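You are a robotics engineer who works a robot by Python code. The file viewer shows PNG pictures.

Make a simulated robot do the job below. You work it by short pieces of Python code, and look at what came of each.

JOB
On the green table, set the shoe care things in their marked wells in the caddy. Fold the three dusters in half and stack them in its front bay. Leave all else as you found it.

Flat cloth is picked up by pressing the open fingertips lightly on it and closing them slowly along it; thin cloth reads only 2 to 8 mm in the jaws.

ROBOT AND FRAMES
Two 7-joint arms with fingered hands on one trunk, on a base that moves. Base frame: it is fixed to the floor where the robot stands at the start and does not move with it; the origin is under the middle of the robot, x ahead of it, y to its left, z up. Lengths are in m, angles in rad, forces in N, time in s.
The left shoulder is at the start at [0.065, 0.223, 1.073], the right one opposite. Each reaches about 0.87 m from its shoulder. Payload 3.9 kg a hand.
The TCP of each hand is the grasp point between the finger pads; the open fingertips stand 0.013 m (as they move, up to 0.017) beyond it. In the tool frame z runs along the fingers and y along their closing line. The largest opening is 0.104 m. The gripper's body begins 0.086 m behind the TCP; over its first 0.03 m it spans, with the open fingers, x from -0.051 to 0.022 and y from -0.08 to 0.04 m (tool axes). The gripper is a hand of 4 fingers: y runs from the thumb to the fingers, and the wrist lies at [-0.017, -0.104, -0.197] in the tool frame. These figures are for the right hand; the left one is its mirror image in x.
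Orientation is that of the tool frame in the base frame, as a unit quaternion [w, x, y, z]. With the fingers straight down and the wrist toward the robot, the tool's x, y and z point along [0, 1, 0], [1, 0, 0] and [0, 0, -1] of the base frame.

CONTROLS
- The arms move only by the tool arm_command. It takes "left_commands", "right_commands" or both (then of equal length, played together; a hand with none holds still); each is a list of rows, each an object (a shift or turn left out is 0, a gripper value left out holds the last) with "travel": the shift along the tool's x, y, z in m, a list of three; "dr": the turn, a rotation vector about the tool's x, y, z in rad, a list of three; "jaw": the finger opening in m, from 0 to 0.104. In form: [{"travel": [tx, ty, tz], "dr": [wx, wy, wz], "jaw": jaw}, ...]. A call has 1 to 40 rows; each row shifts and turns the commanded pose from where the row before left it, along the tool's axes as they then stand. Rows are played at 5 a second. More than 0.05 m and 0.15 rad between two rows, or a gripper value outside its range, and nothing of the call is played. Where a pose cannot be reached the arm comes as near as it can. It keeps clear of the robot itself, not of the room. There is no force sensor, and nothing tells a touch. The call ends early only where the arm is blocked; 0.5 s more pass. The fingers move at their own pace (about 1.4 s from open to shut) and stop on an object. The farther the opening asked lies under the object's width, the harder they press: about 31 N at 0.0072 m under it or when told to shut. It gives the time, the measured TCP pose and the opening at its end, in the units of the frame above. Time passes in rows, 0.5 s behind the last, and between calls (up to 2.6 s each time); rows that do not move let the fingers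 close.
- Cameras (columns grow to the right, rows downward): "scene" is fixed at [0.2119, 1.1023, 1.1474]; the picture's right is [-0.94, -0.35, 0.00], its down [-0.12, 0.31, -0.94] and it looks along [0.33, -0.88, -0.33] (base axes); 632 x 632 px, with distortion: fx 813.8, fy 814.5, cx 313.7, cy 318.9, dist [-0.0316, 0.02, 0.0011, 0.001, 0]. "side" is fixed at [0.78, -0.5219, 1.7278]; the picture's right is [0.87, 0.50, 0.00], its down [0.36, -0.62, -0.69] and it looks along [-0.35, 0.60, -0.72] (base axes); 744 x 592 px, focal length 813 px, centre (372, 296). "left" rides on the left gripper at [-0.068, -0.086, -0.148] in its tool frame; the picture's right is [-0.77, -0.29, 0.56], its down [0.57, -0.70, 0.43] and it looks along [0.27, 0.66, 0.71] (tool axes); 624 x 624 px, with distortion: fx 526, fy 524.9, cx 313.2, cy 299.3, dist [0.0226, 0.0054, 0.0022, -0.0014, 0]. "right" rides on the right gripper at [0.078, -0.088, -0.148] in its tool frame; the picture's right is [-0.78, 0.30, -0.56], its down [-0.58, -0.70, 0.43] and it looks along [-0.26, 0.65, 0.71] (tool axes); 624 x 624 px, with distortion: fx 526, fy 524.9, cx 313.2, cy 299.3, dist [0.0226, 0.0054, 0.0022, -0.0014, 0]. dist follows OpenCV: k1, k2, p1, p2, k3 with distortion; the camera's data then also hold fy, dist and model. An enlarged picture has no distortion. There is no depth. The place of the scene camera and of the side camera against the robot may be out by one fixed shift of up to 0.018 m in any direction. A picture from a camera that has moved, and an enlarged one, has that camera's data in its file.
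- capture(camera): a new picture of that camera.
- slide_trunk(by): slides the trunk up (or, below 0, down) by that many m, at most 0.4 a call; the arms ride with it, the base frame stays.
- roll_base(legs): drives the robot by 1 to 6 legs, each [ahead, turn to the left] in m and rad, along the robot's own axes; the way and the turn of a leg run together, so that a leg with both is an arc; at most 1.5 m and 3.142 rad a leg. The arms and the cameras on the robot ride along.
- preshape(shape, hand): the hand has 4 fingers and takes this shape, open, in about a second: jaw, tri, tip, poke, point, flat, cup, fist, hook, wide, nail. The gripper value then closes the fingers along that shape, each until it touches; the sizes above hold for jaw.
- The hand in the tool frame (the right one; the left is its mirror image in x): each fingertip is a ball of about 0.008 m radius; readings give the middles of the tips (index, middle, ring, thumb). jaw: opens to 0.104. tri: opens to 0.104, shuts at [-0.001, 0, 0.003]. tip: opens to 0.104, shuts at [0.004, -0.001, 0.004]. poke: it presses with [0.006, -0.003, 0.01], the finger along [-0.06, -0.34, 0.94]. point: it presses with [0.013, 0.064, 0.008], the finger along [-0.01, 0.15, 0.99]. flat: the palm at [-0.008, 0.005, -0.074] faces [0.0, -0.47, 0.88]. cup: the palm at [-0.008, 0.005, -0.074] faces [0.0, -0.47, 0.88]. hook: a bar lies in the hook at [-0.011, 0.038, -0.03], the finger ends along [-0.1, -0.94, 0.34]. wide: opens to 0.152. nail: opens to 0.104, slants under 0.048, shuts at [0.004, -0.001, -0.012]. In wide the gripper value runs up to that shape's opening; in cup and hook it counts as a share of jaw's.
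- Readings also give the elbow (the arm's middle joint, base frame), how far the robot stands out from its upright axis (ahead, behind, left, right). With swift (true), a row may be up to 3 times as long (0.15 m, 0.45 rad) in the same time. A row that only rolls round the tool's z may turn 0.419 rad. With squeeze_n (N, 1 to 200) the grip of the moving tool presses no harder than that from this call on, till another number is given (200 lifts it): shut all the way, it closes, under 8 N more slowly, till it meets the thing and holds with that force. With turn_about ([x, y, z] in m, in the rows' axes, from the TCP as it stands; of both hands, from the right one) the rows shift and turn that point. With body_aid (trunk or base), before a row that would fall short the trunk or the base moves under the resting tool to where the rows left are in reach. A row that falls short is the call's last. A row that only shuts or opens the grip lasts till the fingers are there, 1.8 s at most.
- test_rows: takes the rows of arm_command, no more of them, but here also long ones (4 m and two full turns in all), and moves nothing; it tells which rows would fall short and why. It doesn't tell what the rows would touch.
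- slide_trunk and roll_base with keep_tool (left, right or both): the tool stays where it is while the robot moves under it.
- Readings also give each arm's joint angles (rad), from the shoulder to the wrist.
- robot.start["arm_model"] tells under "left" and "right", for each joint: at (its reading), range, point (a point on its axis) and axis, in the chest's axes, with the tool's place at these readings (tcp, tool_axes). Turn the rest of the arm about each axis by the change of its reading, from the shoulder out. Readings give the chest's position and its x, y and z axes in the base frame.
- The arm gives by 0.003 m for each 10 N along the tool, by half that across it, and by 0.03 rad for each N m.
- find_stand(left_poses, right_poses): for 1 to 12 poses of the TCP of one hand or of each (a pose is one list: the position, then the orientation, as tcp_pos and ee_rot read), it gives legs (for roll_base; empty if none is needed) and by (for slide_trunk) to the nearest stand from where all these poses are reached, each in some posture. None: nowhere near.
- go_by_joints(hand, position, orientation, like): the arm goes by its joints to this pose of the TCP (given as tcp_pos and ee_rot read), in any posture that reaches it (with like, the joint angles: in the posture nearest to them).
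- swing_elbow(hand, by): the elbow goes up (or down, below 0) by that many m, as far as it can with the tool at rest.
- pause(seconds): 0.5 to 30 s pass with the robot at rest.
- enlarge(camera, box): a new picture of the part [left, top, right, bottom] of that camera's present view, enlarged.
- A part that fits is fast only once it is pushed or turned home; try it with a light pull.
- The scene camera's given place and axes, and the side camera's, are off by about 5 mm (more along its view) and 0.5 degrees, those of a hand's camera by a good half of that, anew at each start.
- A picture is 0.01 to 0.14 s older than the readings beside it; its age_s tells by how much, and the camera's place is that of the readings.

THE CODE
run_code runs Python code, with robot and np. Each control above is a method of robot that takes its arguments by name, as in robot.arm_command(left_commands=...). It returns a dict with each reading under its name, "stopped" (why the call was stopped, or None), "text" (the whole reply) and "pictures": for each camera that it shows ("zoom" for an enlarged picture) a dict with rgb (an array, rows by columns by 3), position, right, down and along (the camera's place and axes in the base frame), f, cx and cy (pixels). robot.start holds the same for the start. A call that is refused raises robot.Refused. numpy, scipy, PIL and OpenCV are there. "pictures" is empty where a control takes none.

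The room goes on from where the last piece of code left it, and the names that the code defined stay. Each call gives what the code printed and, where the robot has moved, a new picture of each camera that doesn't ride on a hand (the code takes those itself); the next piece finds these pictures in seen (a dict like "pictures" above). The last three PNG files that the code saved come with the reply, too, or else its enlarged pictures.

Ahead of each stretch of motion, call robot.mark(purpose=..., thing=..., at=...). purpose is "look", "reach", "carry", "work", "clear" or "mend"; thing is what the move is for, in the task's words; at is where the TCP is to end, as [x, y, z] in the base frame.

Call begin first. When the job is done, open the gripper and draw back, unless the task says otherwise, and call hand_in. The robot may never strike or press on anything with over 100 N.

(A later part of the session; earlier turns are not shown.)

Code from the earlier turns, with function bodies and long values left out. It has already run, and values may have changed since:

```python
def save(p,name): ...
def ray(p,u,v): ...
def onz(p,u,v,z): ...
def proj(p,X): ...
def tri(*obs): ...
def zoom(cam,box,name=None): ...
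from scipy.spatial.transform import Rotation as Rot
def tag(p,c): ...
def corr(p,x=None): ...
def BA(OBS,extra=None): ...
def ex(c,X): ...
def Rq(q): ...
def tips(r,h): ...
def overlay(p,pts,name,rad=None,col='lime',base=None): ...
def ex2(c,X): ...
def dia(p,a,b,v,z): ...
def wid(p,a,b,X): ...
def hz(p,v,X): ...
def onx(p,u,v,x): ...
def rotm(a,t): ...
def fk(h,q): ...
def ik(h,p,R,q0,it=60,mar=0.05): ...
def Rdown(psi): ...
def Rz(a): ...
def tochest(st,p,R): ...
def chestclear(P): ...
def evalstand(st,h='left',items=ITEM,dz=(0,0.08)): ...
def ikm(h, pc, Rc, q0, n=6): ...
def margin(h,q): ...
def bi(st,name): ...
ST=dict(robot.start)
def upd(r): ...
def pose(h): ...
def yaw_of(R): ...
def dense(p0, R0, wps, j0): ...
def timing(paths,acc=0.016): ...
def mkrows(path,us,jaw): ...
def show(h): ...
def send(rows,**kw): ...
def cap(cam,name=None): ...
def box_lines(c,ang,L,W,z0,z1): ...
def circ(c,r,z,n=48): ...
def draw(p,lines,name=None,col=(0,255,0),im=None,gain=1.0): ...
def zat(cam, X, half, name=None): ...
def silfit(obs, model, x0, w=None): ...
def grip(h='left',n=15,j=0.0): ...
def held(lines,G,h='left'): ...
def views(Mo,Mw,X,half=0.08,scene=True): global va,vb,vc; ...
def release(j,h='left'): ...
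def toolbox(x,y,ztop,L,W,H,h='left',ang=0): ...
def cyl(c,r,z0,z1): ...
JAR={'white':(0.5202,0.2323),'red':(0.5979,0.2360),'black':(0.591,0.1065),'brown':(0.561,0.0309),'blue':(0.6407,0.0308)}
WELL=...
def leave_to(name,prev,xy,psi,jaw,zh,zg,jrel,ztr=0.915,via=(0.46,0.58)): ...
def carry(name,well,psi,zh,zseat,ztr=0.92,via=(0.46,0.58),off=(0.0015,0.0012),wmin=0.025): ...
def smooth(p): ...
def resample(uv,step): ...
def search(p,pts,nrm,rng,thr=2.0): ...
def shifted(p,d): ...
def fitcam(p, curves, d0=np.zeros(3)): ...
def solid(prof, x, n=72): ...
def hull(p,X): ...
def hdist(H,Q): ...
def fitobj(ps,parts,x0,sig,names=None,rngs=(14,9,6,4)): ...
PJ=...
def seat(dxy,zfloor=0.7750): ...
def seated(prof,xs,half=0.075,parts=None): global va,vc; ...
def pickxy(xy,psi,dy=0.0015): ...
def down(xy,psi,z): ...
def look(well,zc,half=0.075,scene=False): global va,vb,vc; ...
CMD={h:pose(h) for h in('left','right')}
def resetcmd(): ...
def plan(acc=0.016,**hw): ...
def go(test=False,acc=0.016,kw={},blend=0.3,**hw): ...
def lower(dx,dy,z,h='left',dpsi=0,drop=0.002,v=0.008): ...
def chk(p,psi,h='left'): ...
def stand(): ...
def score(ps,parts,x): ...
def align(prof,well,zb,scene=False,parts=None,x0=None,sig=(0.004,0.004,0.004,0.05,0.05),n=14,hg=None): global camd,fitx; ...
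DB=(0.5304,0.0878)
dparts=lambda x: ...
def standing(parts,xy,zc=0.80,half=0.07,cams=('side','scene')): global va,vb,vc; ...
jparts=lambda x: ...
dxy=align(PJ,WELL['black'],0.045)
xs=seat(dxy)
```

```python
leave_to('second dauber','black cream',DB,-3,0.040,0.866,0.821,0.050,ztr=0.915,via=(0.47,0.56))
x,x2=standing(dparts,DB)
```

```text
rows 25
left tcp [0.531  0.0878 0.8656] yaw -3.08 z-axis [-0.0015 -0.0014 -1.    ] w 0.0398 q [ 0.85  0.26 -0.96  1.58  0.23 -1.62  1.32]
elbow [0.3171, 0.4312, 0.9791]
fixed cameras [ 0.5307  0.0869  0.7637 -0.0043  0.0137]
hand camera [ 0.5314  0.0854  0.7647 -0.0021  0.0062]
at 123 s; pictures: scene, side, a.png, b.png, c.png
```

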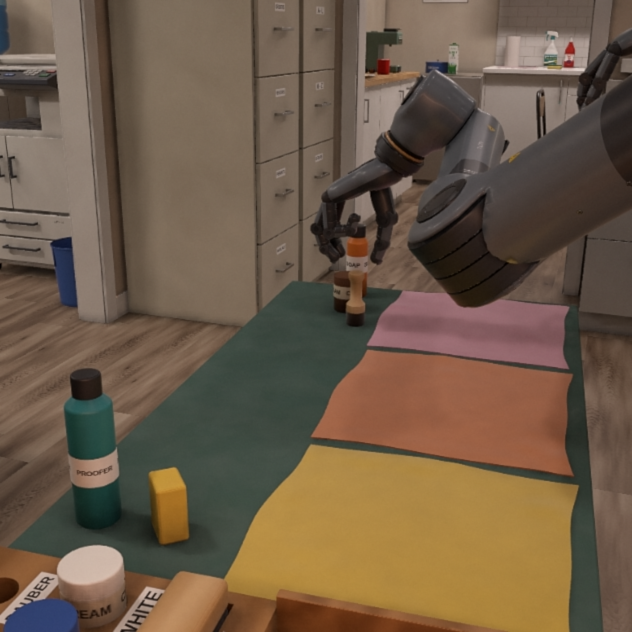

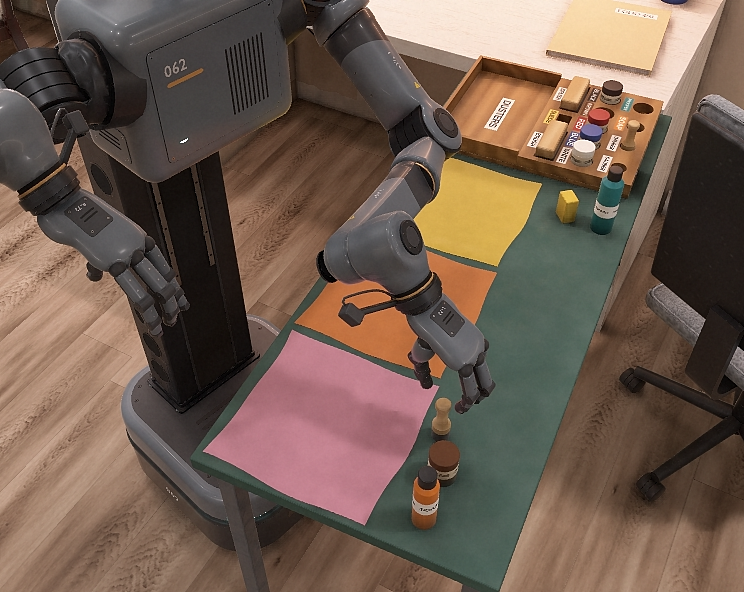

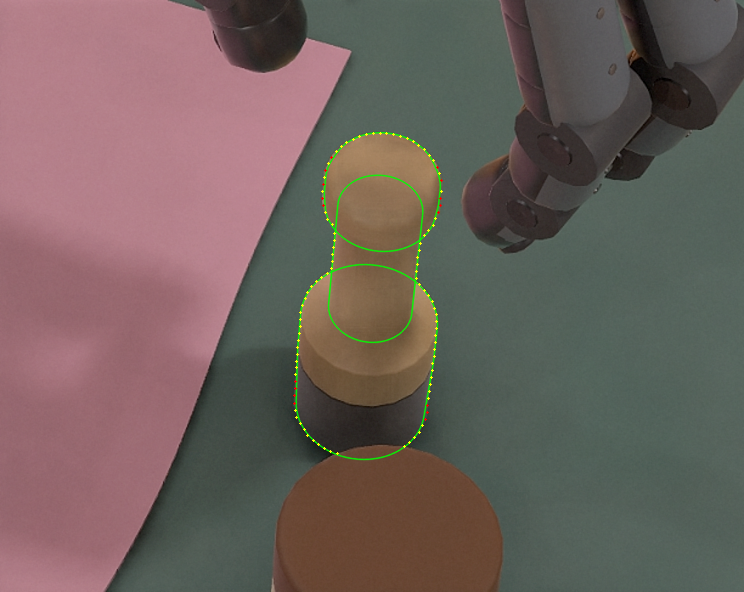

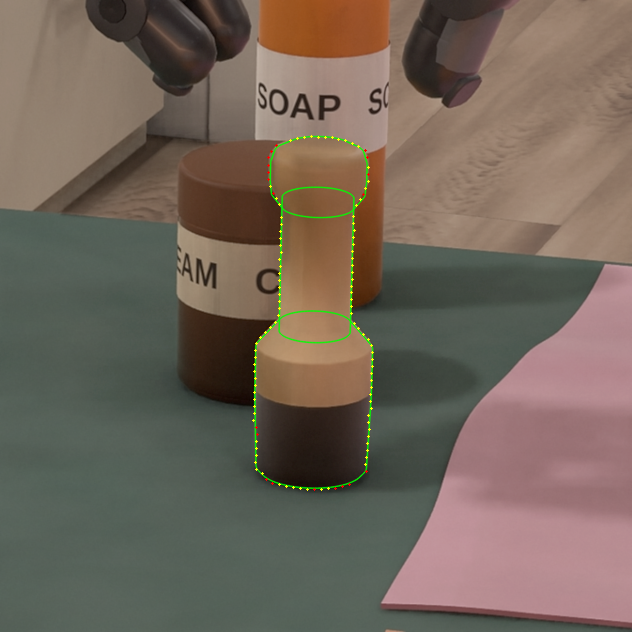

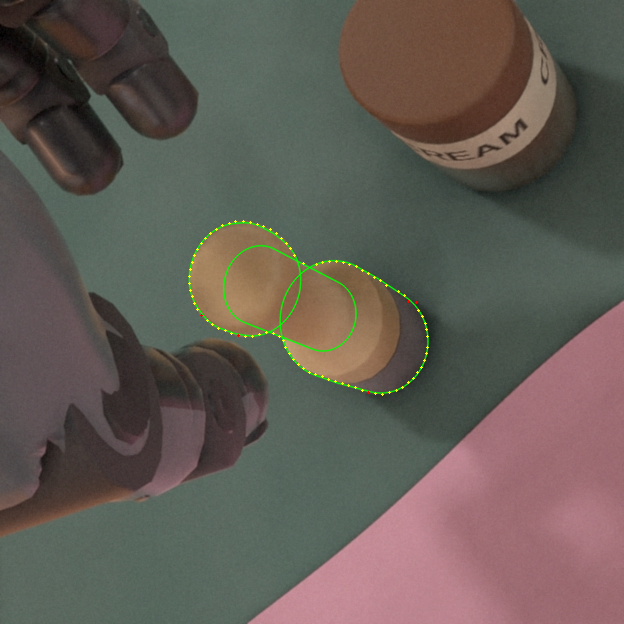

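```python
down((0.5310,0.0850),-3,0.821)
grip(n=12)
carry('second dauber',WELL['d1'],5.5,0.864,0.832,off=(0.0018,0.001),ztr=0.935,via=(0.48,0.60),wmin=0.004)
look(WELL['d1'],0.835,scene=True); dxy=align(None,WELL['d1'],0.057,parts=dparts,scene=True)
```

```text
rows 4
left tcp [0.5317 0.0849 0.821 ] yaw -3.08 z-axis [-0.0015 -0.0042 -1.    ] w 0.0398 q [ 0.81  0.24 -1.01  1.5   0.18 -1.53  1.34]
gripped 0.0096 [[-0.007, 0.0077, 0.0044], [0.0116, 0.0109, 0.004], [0.0295, -0.0073, -0.0536], [-0.0002, -0.0175, 0.0027]]
mid -0.004100000000000001
rows 23
left tcp [0.5606 0.7638 0.8645] yaw 5.43 z-axis [-0.0003  0.0056 -1.    ] w 0.008 q [-0.17  0.91  0.41  1.73  0.83 -1.2   0.17]
[[-0.0075, 0.0076, 0.0033], [0.0107, 0.0096, 0.0035], [0.0302, -0.0042, -0.0639], [-0.0007, -0.015, 0.0014]] [0.1181, 0.707, 0.9821]
hand camera shift [-2.1431 -0.808  -0.0788] inliers 73
[(np.int64(242), [1.9, -0.4]), (np.int64(230), [2.0, -0.5]), (np.int64(230), [2.0, -0.5]), (np.int64(227), [2.0, -0.6]), (np.int64(227), [2.0, -0.5])]
bottom [0.5578 0.7631 0.8079] lean/other [0.0192 0.0696] to well mm [ 1.9439 -0.4118] tcp-bottom [0.0028 0.0007 0.0566]
at 132 s; pictures: scene, side, a.png, c.png, b.png
```

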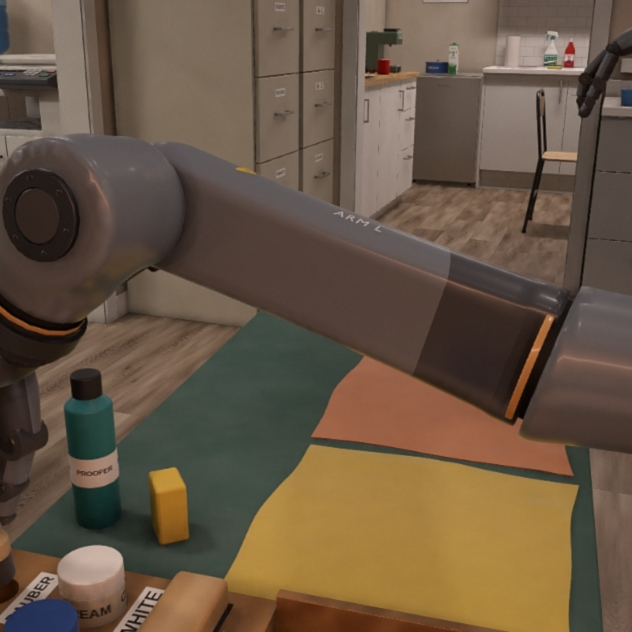

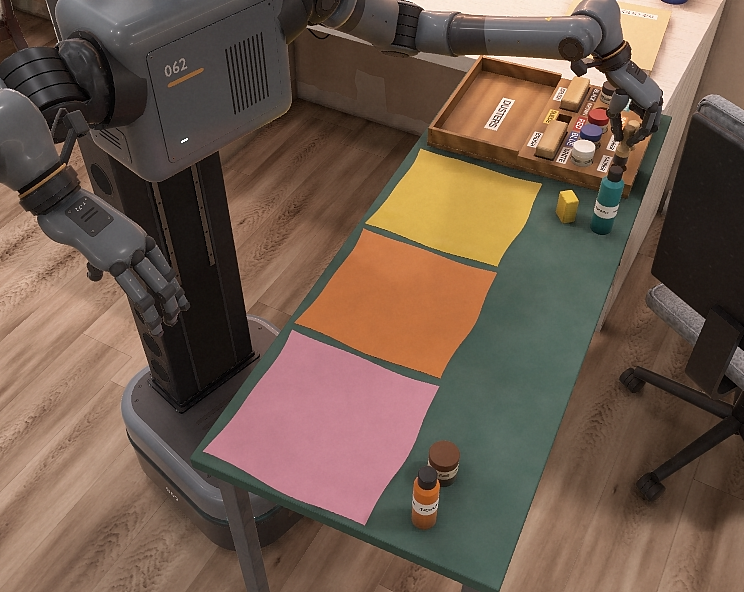

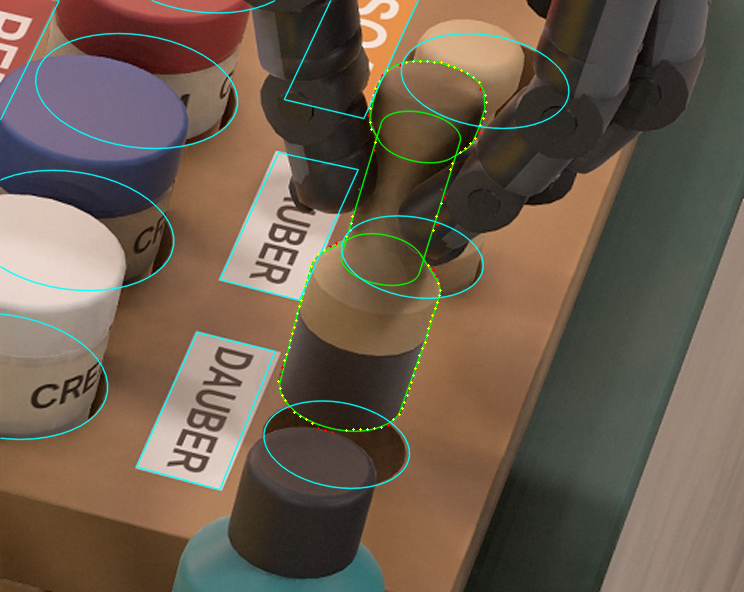

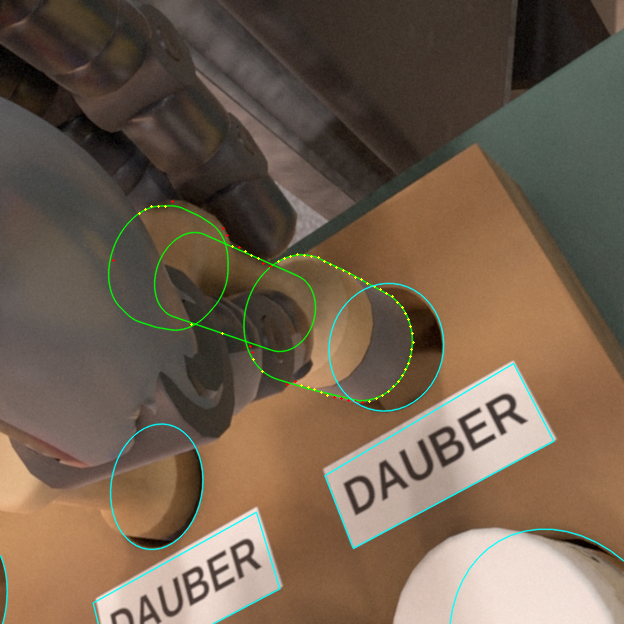

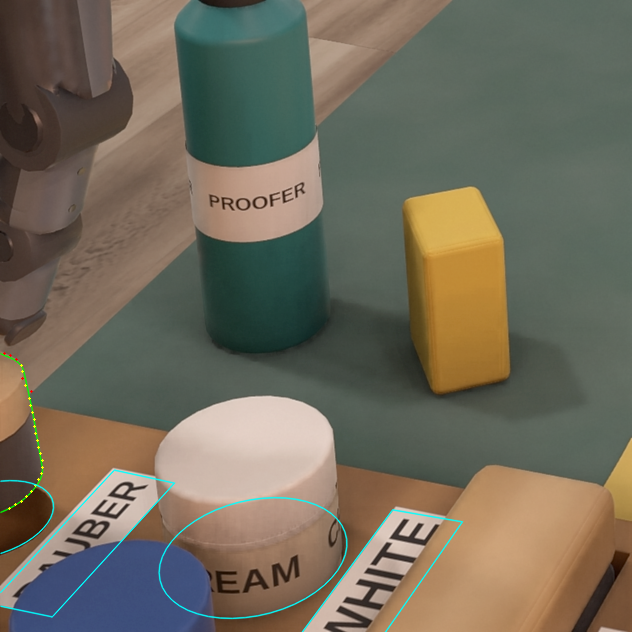

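```python
def seat(dxy,zfloor=0.7745,k=None):
    pm,_=pose('left'); p,R=CMD['left']; l=fitx[3:5]
    if k is None: k=0.8 if np.linalg.norm(l)>0.045 else 0
    Q=Rot.from_rotvec(k*np.array([l[1],-l[0],0])).as_matrix(); l2=l*(1-k)
    d=np.array(dxy)-l2*0.008; arm=pm-fitx[:3]; p1=p+(Q@arm-arm)+[d[0],d[1],-0.002]
    p2=p1.copy(); p2[2]=p[2]+(Q@arm-arm)[2]-(fitx[2]-zfloor)
    go(left=[dict(p=p1,R=Q@R,b=0.001,v=0.005),dict(p=p2,v=0.008)]); print(ST['left_fingertips'])
    return np.r_[pose('left')[0]-Q@arm,l2]
xs=seat(dxy); print(xs); seated(None,xs,parts=dparts)
```

```text
rows 8
left tcp [0.562  0.7596 0.8317] yaw 5.48 z-axis [ 0.0185  0.0561 -0.9983] w 0.008 q [-0.18  0.86  0.35  1.72  0.72 -1.11  0.18]
[[-0.0075, 0.0076, 0.0033], [0.0107, 0.0096, 0.0035], [0.0302, -0.0042, -0.0639], [-0.0007, -0.015, 0.0014]]
[0.56   0.7621 0.7751 0.0038 0.0139]
at 134 s; pictures: scene, side, a.png, c.png
```

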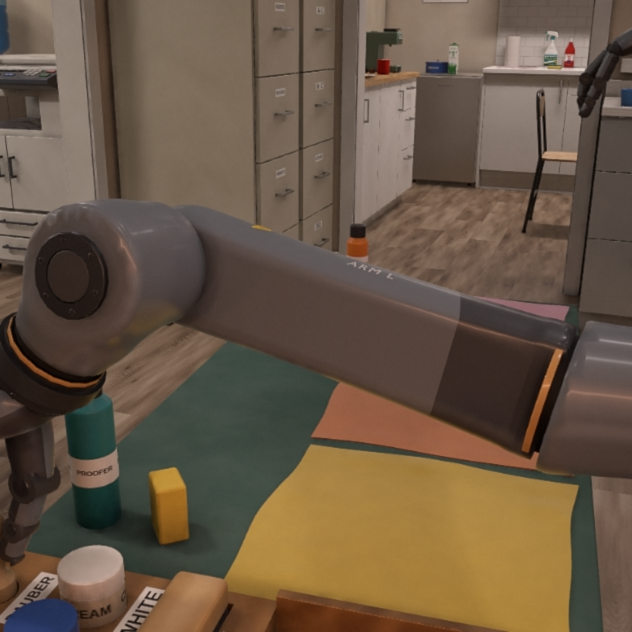

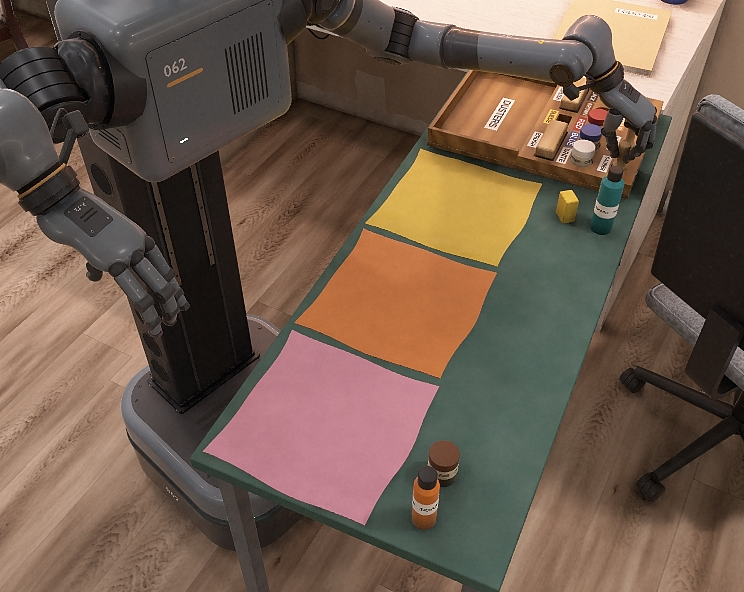

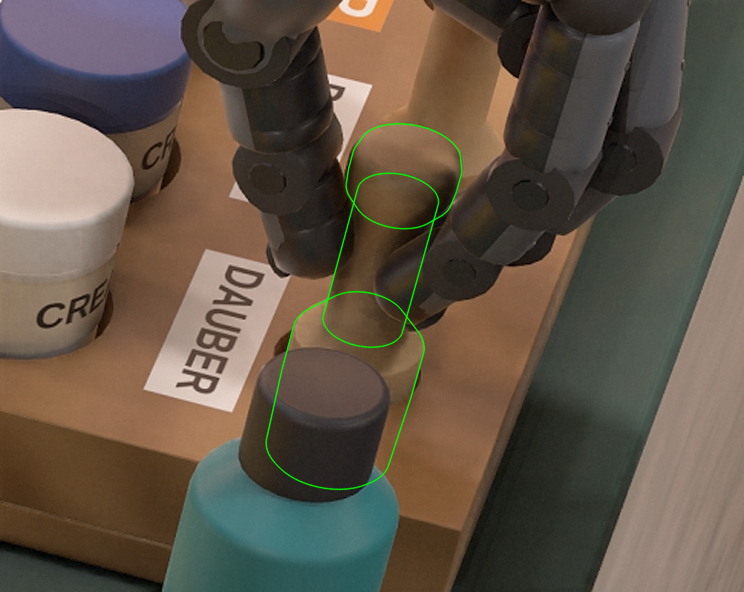

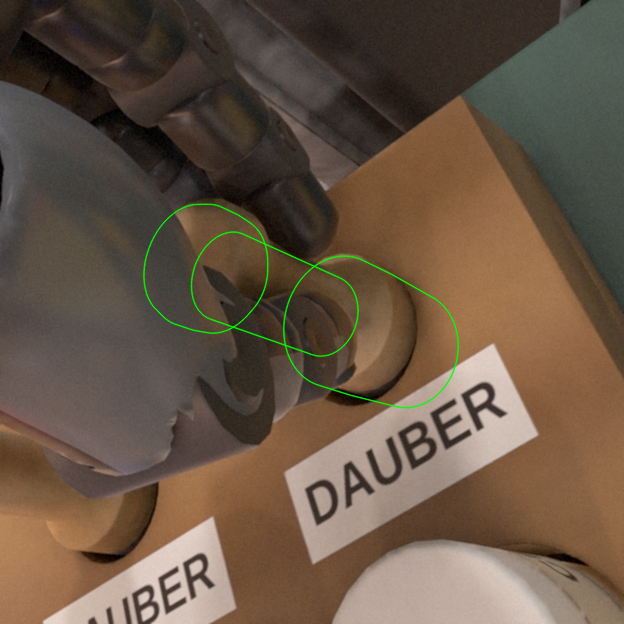

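```python
leave_to('brown cream','second dauber',JAR['brown'],-10,0.056,0.853,0.809,0.036,ztr=0.93,via=(0.48,0.58))
x,x2=standing(jparts,JAR['brown'])
```

```text
rows 23
left tcp [0.561  0.0307 0.8534] yaw -9.98 z-axis [-0.0028  0.0002 -1.    ] w 0.0552 q [ 1.01  0.15 -1.03  1.28  0.34 -1.42  1.25]
elbow [0.3279, 0.3859, 1.0109]
fixed cameras [ 0.5617  0.0298  0.7633 -0.0089  0.0352]
hand camera [ 0.5635  0.03    0.7618 -0.0016  0.0029]
at 140 s; pictures: scene, side, a.png, b.png, c.png
```

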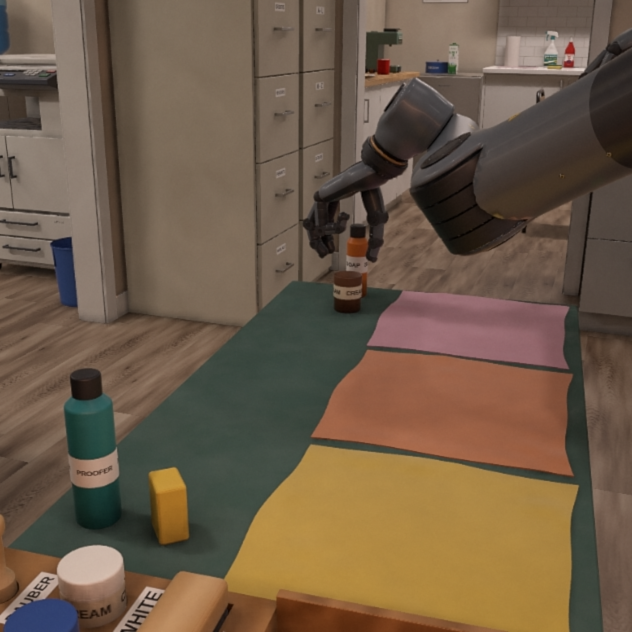

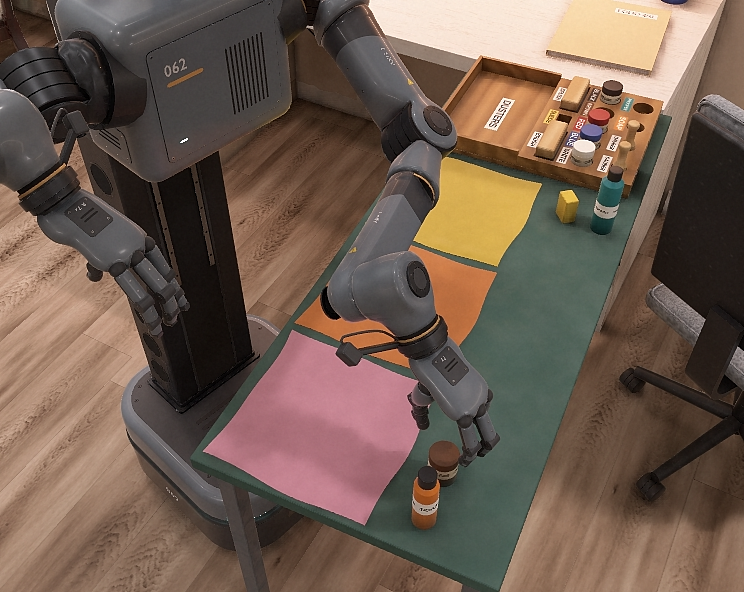

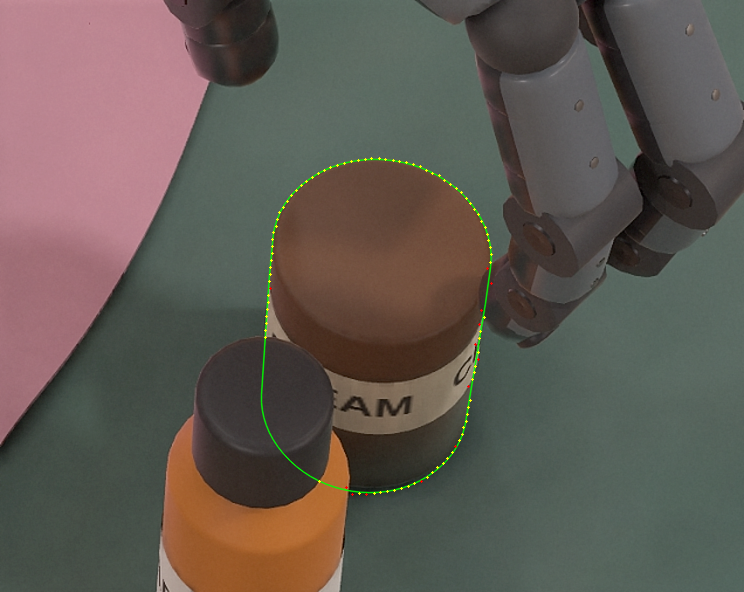

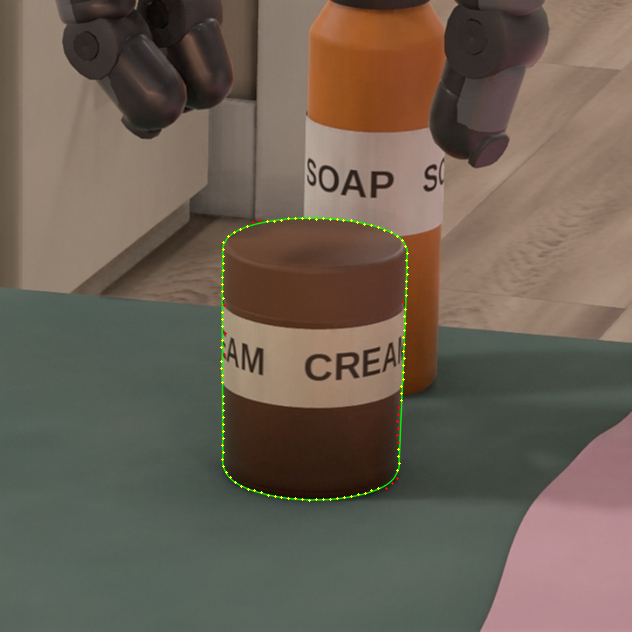

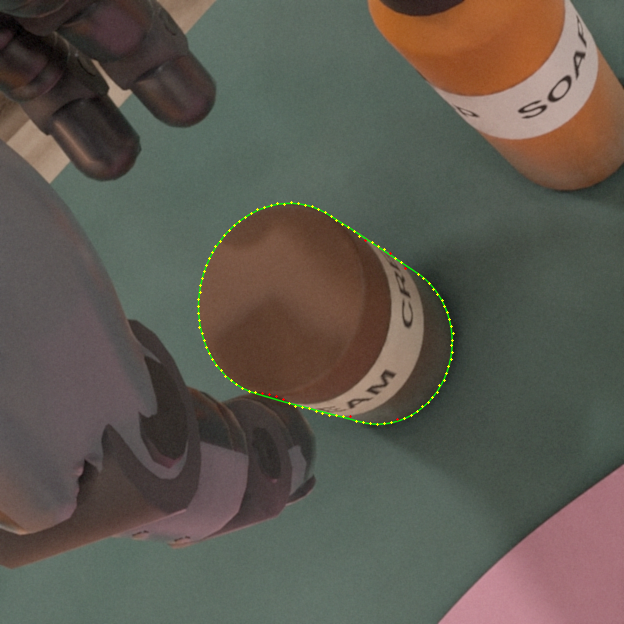

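```python
down((0.5620,0.0297),-10,0.809)
grip(n=15)
carry('brown cream',WELL['brown'],6,0.853,0.820,off=(0.0005,0.0018),ztr=0.925,via=(0.48,0.58))
look(WELL['brown'],0.825); dxy=align(PJ,WELL['brown'],0.045)
```

```text
rows 4
left tcp [0.5628 0.029  0.8092] yaw -9.98 z-axis [-0.0028  0.0002 -1.    ] w 0.0552 q [ 0.97  0.12 -1.07  1.18  0.3  -1.32  1.27]
gripped 0.0324 [[-0.0092, 0.023, 0.0046], [0.0106, 0.0231, 0.0041], [0.0303, -0.0072, -0.0588], [0.0004, -0.0264, 0.0035]]
mid -0.0016749999999999994
rows 28
left tcp [0.4765 0.9219 0.8523] yaw 5.84 z-axis [-0.0012 -0.0043 -1.    ] w 0.031 q [-0.34  0.99  0.68  1.42  1.16 -1.13 -0.27]
[[-0.0092, 0.023, 0.0046], [0.0106, 0.0231, 0.0041], [0.03, -0.0038, -0.0636], [0.0004, -0.0264, 0.0035]] [0.0811, 0.7309, 1.0149]
hand camera shift [-2.5955 -1.6029  2.1349] inliers 141
[(np.int64(240), [-0.5, -1.2]), (np.int64(239), [-0.5, -1.2]), (np.int64(239), [-0.5, -1.2]), (np.int64(238), [-0.5, -1.2]), (np.int64(238), [-0.5, -1.2])]
bottom [0.4763 0.9213 0.8076] lean/other [-0.0309 -0.0071] to well mm [-0.5215 -1.226 ] tcp-bottom [0.0002 0.0006 0.0447]
at 149 s; pictures: scene, side, a.png, c.png
```

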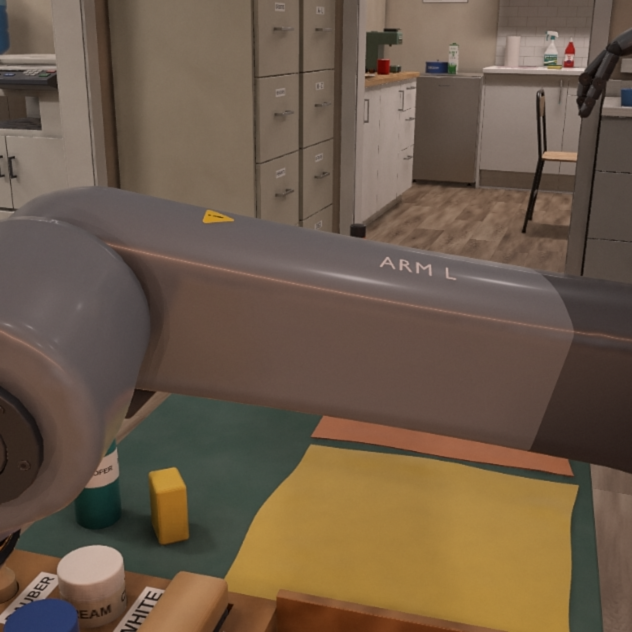

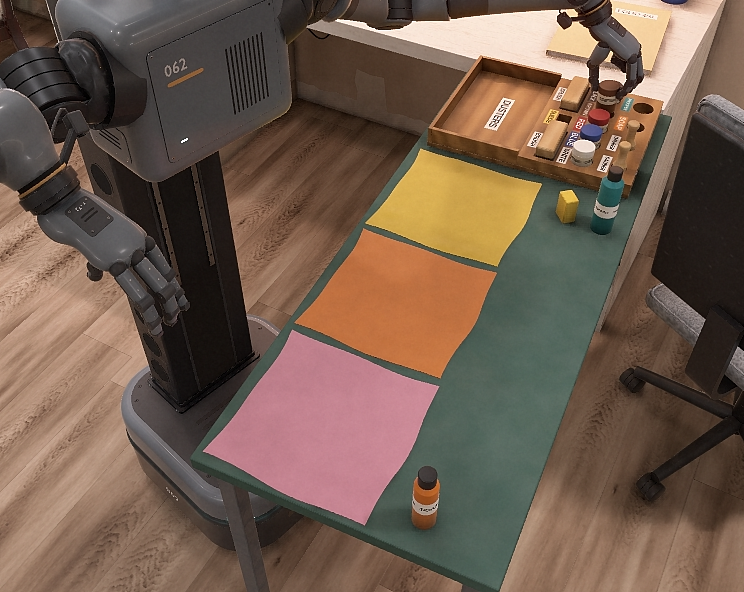

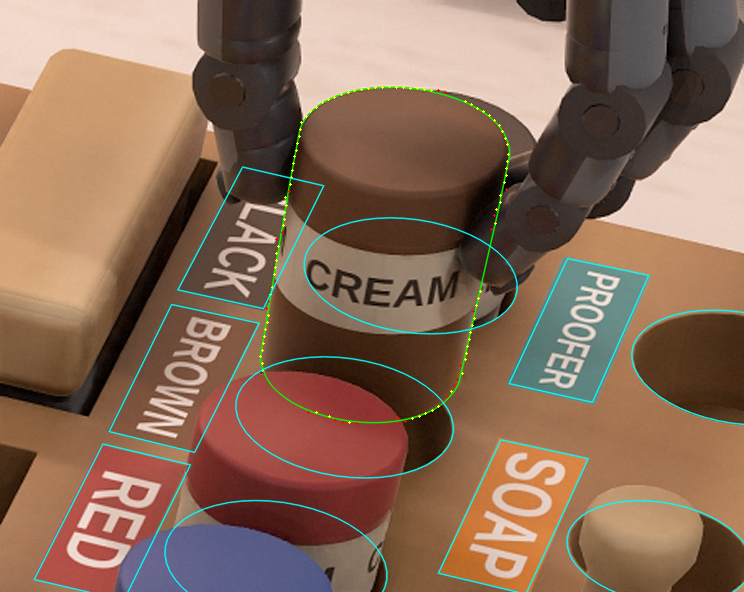

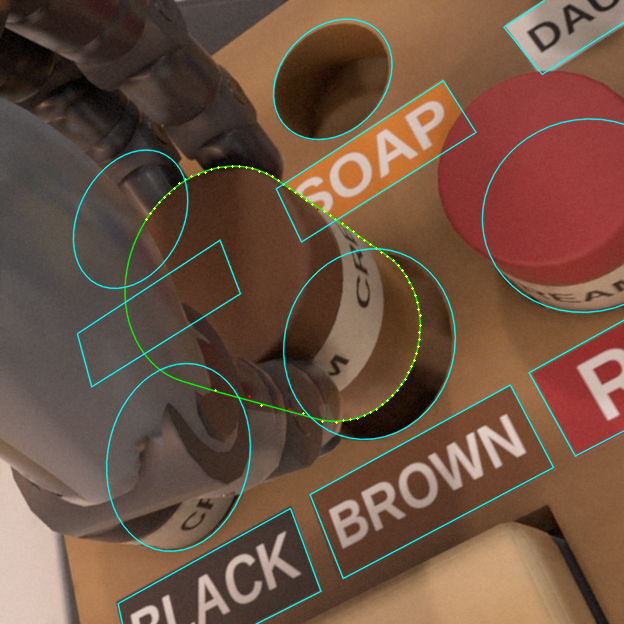

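```python
xs=seat(dxy); print(xs); seated(PJ,xs)
chk((0.57,-0.039,0.84),-35); chk((0.57,-0.039,0.98),-35); chk((0.5462,0.9053,0.85),15); chk((0.5462,0.9053,0.97),15);chk((0.5397,0.9774,0.87),20);chk((0.5397,0.9774,1.0),20)
```

```text
rows 5
left tcp [0.4765 0.9207 0.8201] yaw 5.84 z-axis [-0.0012 -0.0043 -1.    ] w 0.0312 q [-0.32  0.96  0.64  1.38  1.15 -1.07 -0.3 ]
[[-0.0092, 0.023, 0.0046], [0.0106, 0.0231, 0.0041], [0.03, -0.0038, -0.0636], [0.0004, -0.0264, 0.0035]]
[ 0.4763  0.9201  0.7754 -0.0309 -0.0071]
[ 1.12  0.01 -1.01  0.96  0.51 -1.07  0.79] 0.0001
[ 1.34  0.14 -0.97  1.14  0.73 -1.29  0.8 ] 0.0001
[-0.13  1.04  0.47  1.32  0.98 -1.06  0.01] 0.0
[-0.15  1.21  0.59  1.39  1.08 -1.26  0.07] 0.0002
[ 0.01  1.15  0.45  1.    1.05 -1.05 -0.13] 0.0
[-0.01  1.36  0.51  1.06  1.16 -1.24 -0.06] 0.0
at 150 s; pictures: scene, side, a.png, c.png
```

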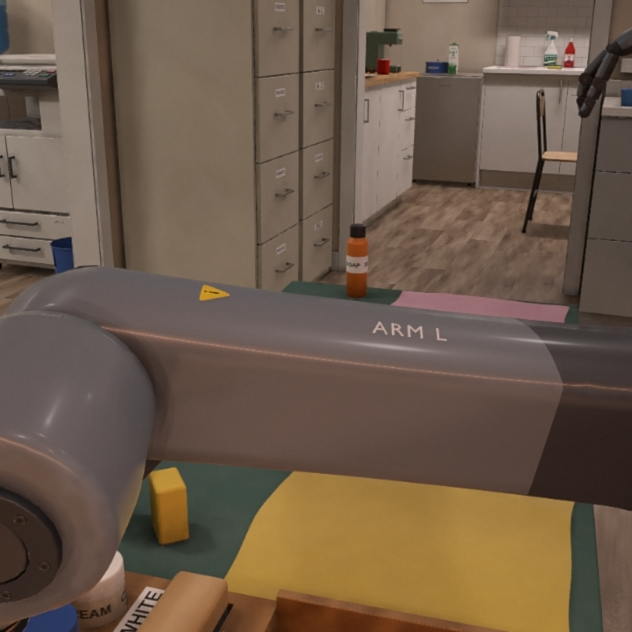

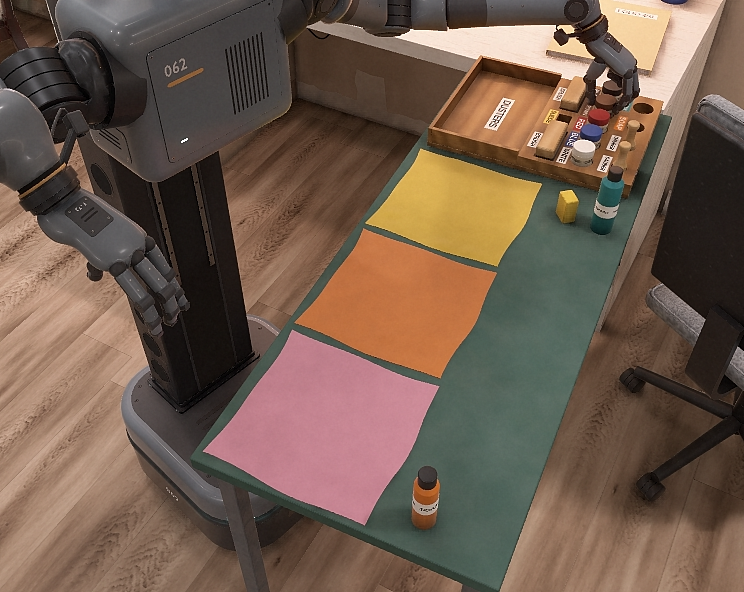

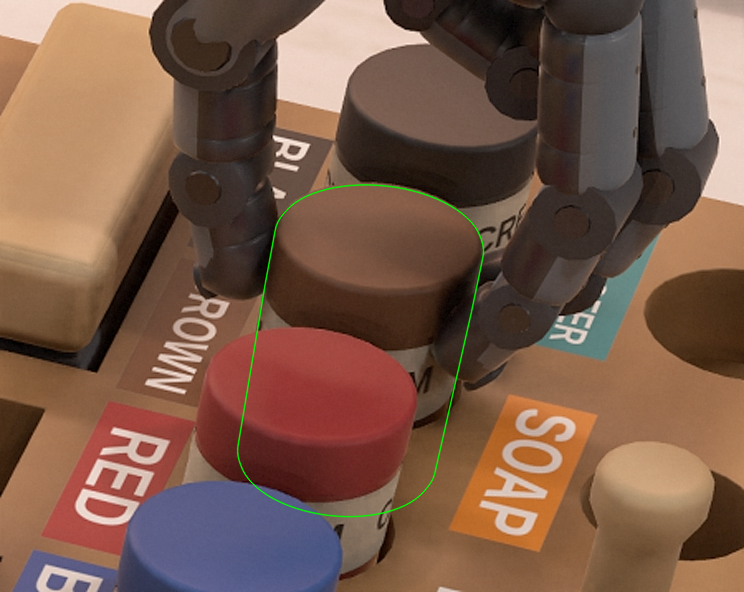

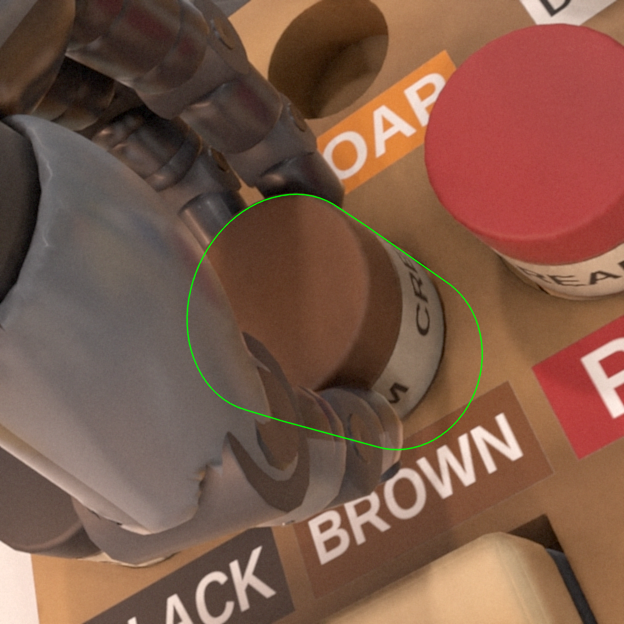

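```python
SO=(0.570,-0.0393)
PSO=[[(0.0145,0),(0.0156,0.0006),(0.016,0.002),(0.016,0.084),(0.012,0.0925)],[(0.0119,0.092),(0.0119,0.108),(0.0114,0.1093),(0.0105,0.1098)]]
sparts=lambda x:[solid(pr,x) for pr in PSO]
leave_to('soap','brown cream',SO,-30,0.052,0.897,0.840,0.050,ztr=0.935,via=(0.48,0.56))
x,x2=standing(sparts,SO,zc=0.82,half=0.08)
```

```text
rows 27
left tcp [ 0.5718 -0.0386  0.8942] yaw -29.74 z-axis [-0.0017 -0.001  -1.    ] w 0.0508 q [ 1.2   0.05 -1.    1.04  0.55 -1.2   0.9 ]
elbow [0.3329, 0.34, 1.057]
fixed cameras [ 0.5704 -0.0394  0.7635 -0.0002  0.0047]
hand camera [ 0.5715 -0.0415  0.7632 -0.0011  0.0031]
at 158 s; pictures: scene, side, a.png, b.png, c.png
```

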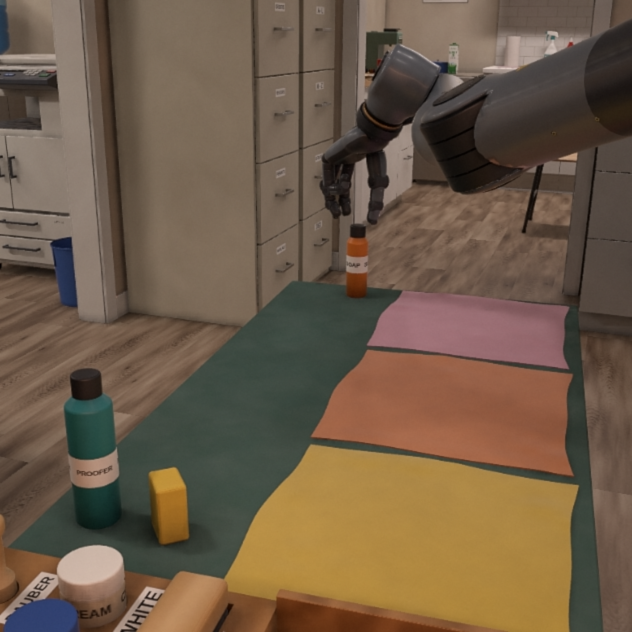

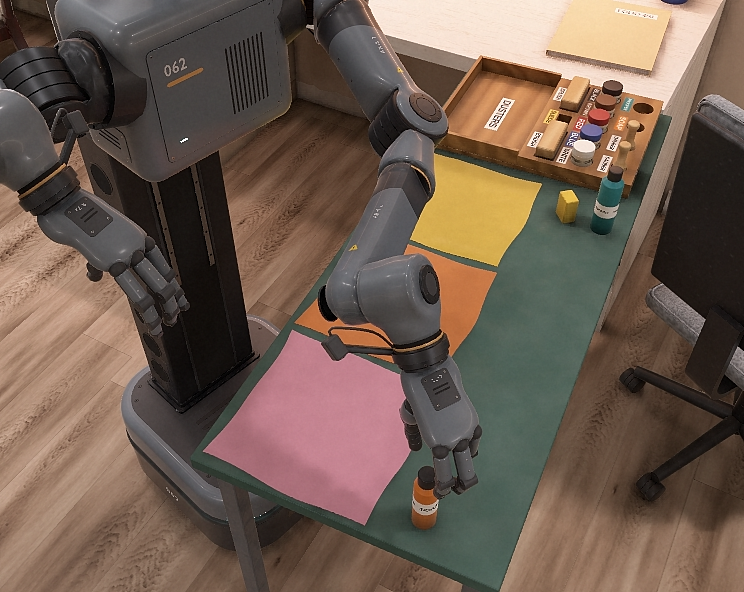

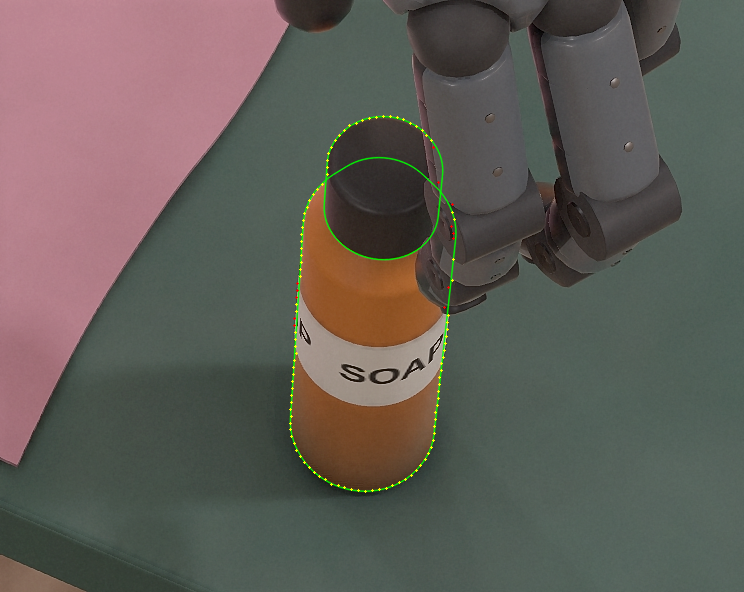

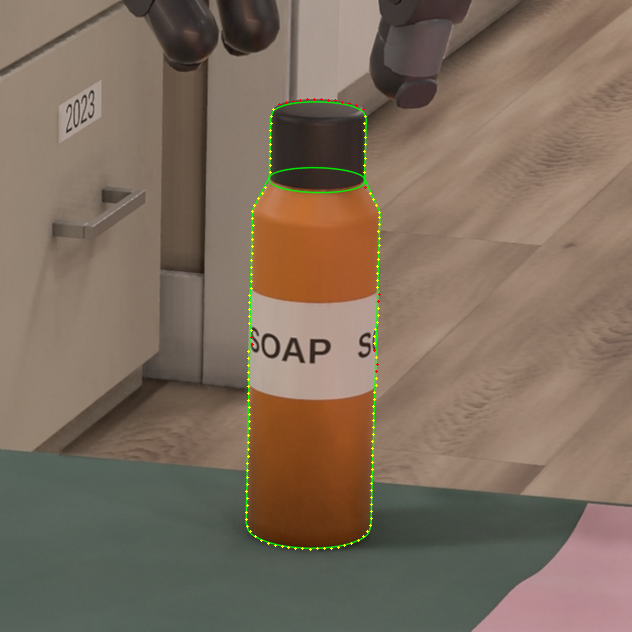

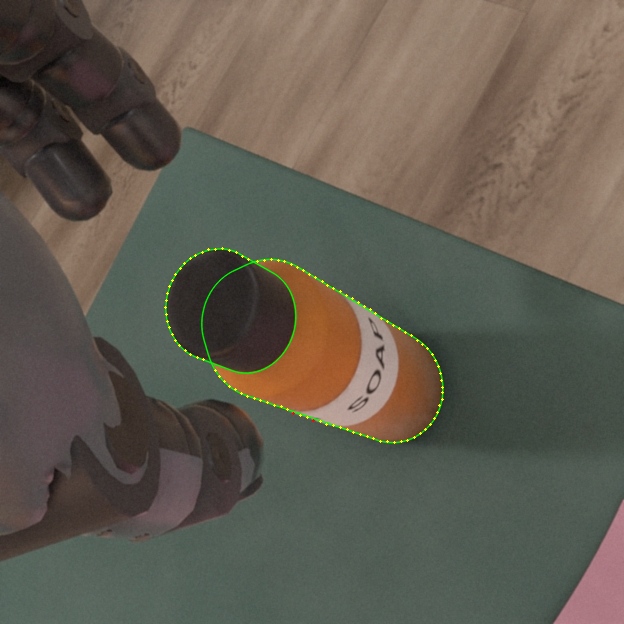

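```python
down((0.5702,-0.0410),-30,0.8395)
grip(n=15)
carry('soap',WELL['soap'],10,0.886,0.851,off=(0.0008,0.0018),ztr=0.962,via=(0.47,0.60),wmin=0.015)
look(WELL['soap'],0.86,half=0.09); dxy=align(None,WELL['soap'],0.075,parts=sparts)
```

```text
rows 4
left tcp [ 0.5709 -0.0403  0.8376] yaw -29.74 z-axis [-0.0045 -0.0003 -1.    ] w 0.0508 q [ 1.16  0.01 -1.09  0.94  0.53 -1.08  0.93]
gripped 0.0228 [[-0.0082, 0.0163, 0.0042], [0.0103, 0.016, 0.0038], [0.0296, -0.0069, -0.055], [-0.0004, -0.0255, 0.0036]]
mid -0.004675
rows 29
left tcp [0.5478 0.9074 0.8878] yaw 9.82 z-axis [ 0.0026  0.0031 -1.    ] w 0.0214 q [-0.11  1.09  0.52  1.31  1.06 -1.14 -0.11]
[[-0.0082, 0.0163, 0.0042], [0.0103, 0.016, 0.0038], [0.0302, -0.0041, -0.064], [-0.0001, -0.0223, 0.0032]] [0.1409, 0.73, 1.03]
hand camera shift [-2.7978 -1.9716  1.4487] inliers 120
[(np.int64(275), [0.9, -0.8]), (np.int64(275), [0.8, -0.8]), (np.int64(275), [0.9, -0.8]), (np.int64(275), [0.9, -0.8]), (np.int64(274), [0.8, -0.8])]
bottom [0.5453 0.9061 0.8144] lean/other [-0.0024 -0.017 ] to well mm [ 0.8547 -0.7711] tcp-bottom [0.0025 0.0013 0.0734]
at 168 s; pictures: scene, side, a.png, c.png
```

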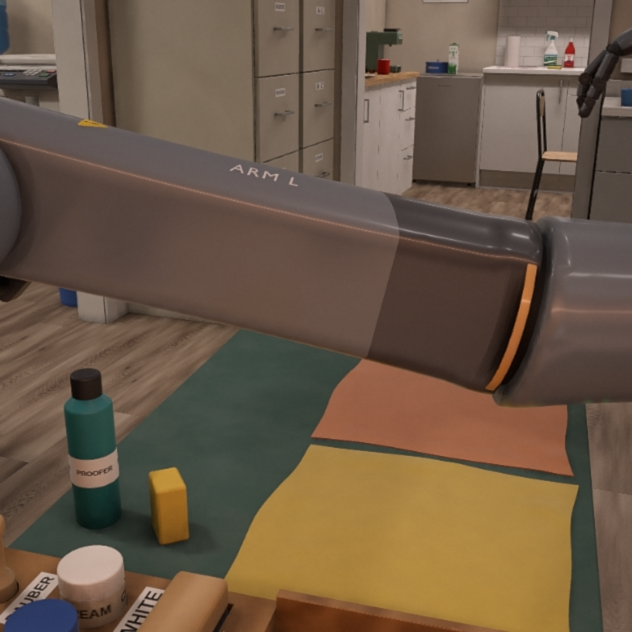

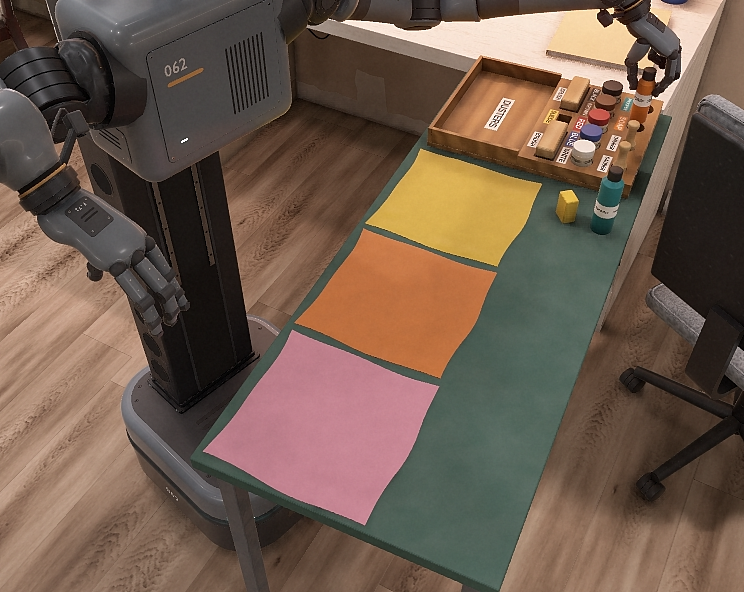

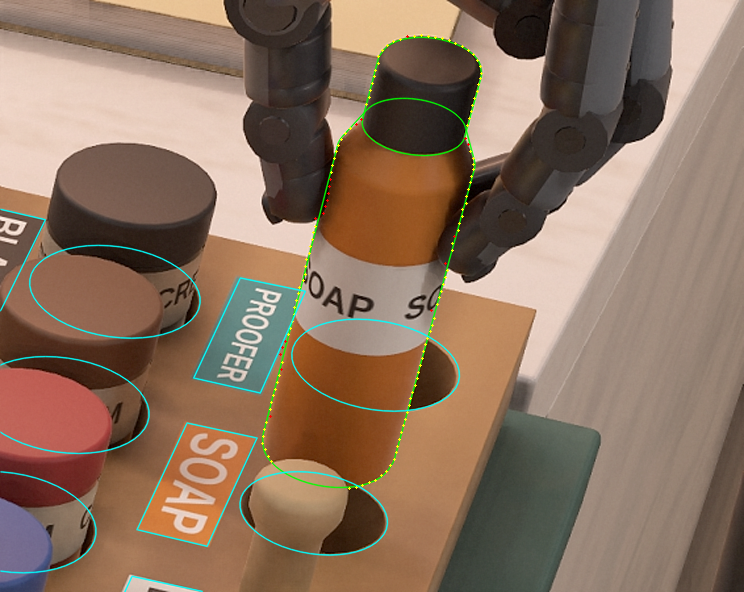

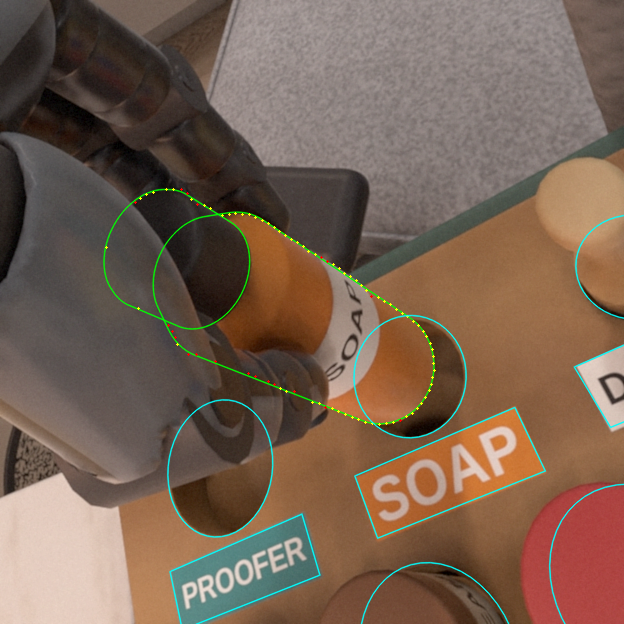

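```python
xs=seat(dxy-[0.0003,0]); print(xs); seated(None,xs,half=0.09,parts=sparts)
```

```text
rows 6
left tcp [0.5486 0.9076 0.8493] yaw 9.82 z-axis [ 0.0026  0.0031 -1.    ] w 0.0214 q [-0.09  1.04  0.48  1.26  1.04 -1.08 -0.15]
[[-0.0082, 0.0163, 0.0042], [0.0103, 0.016, 0.0038], [0.0302, -0.0041, -0.064], [-0.0001, -0.0223, 0.0032]]
[ 0.5461  0.9063  0.7759 -0.0024 -0.017 ]
at 170 s; pictures: scene, side, a.png, c.png
```

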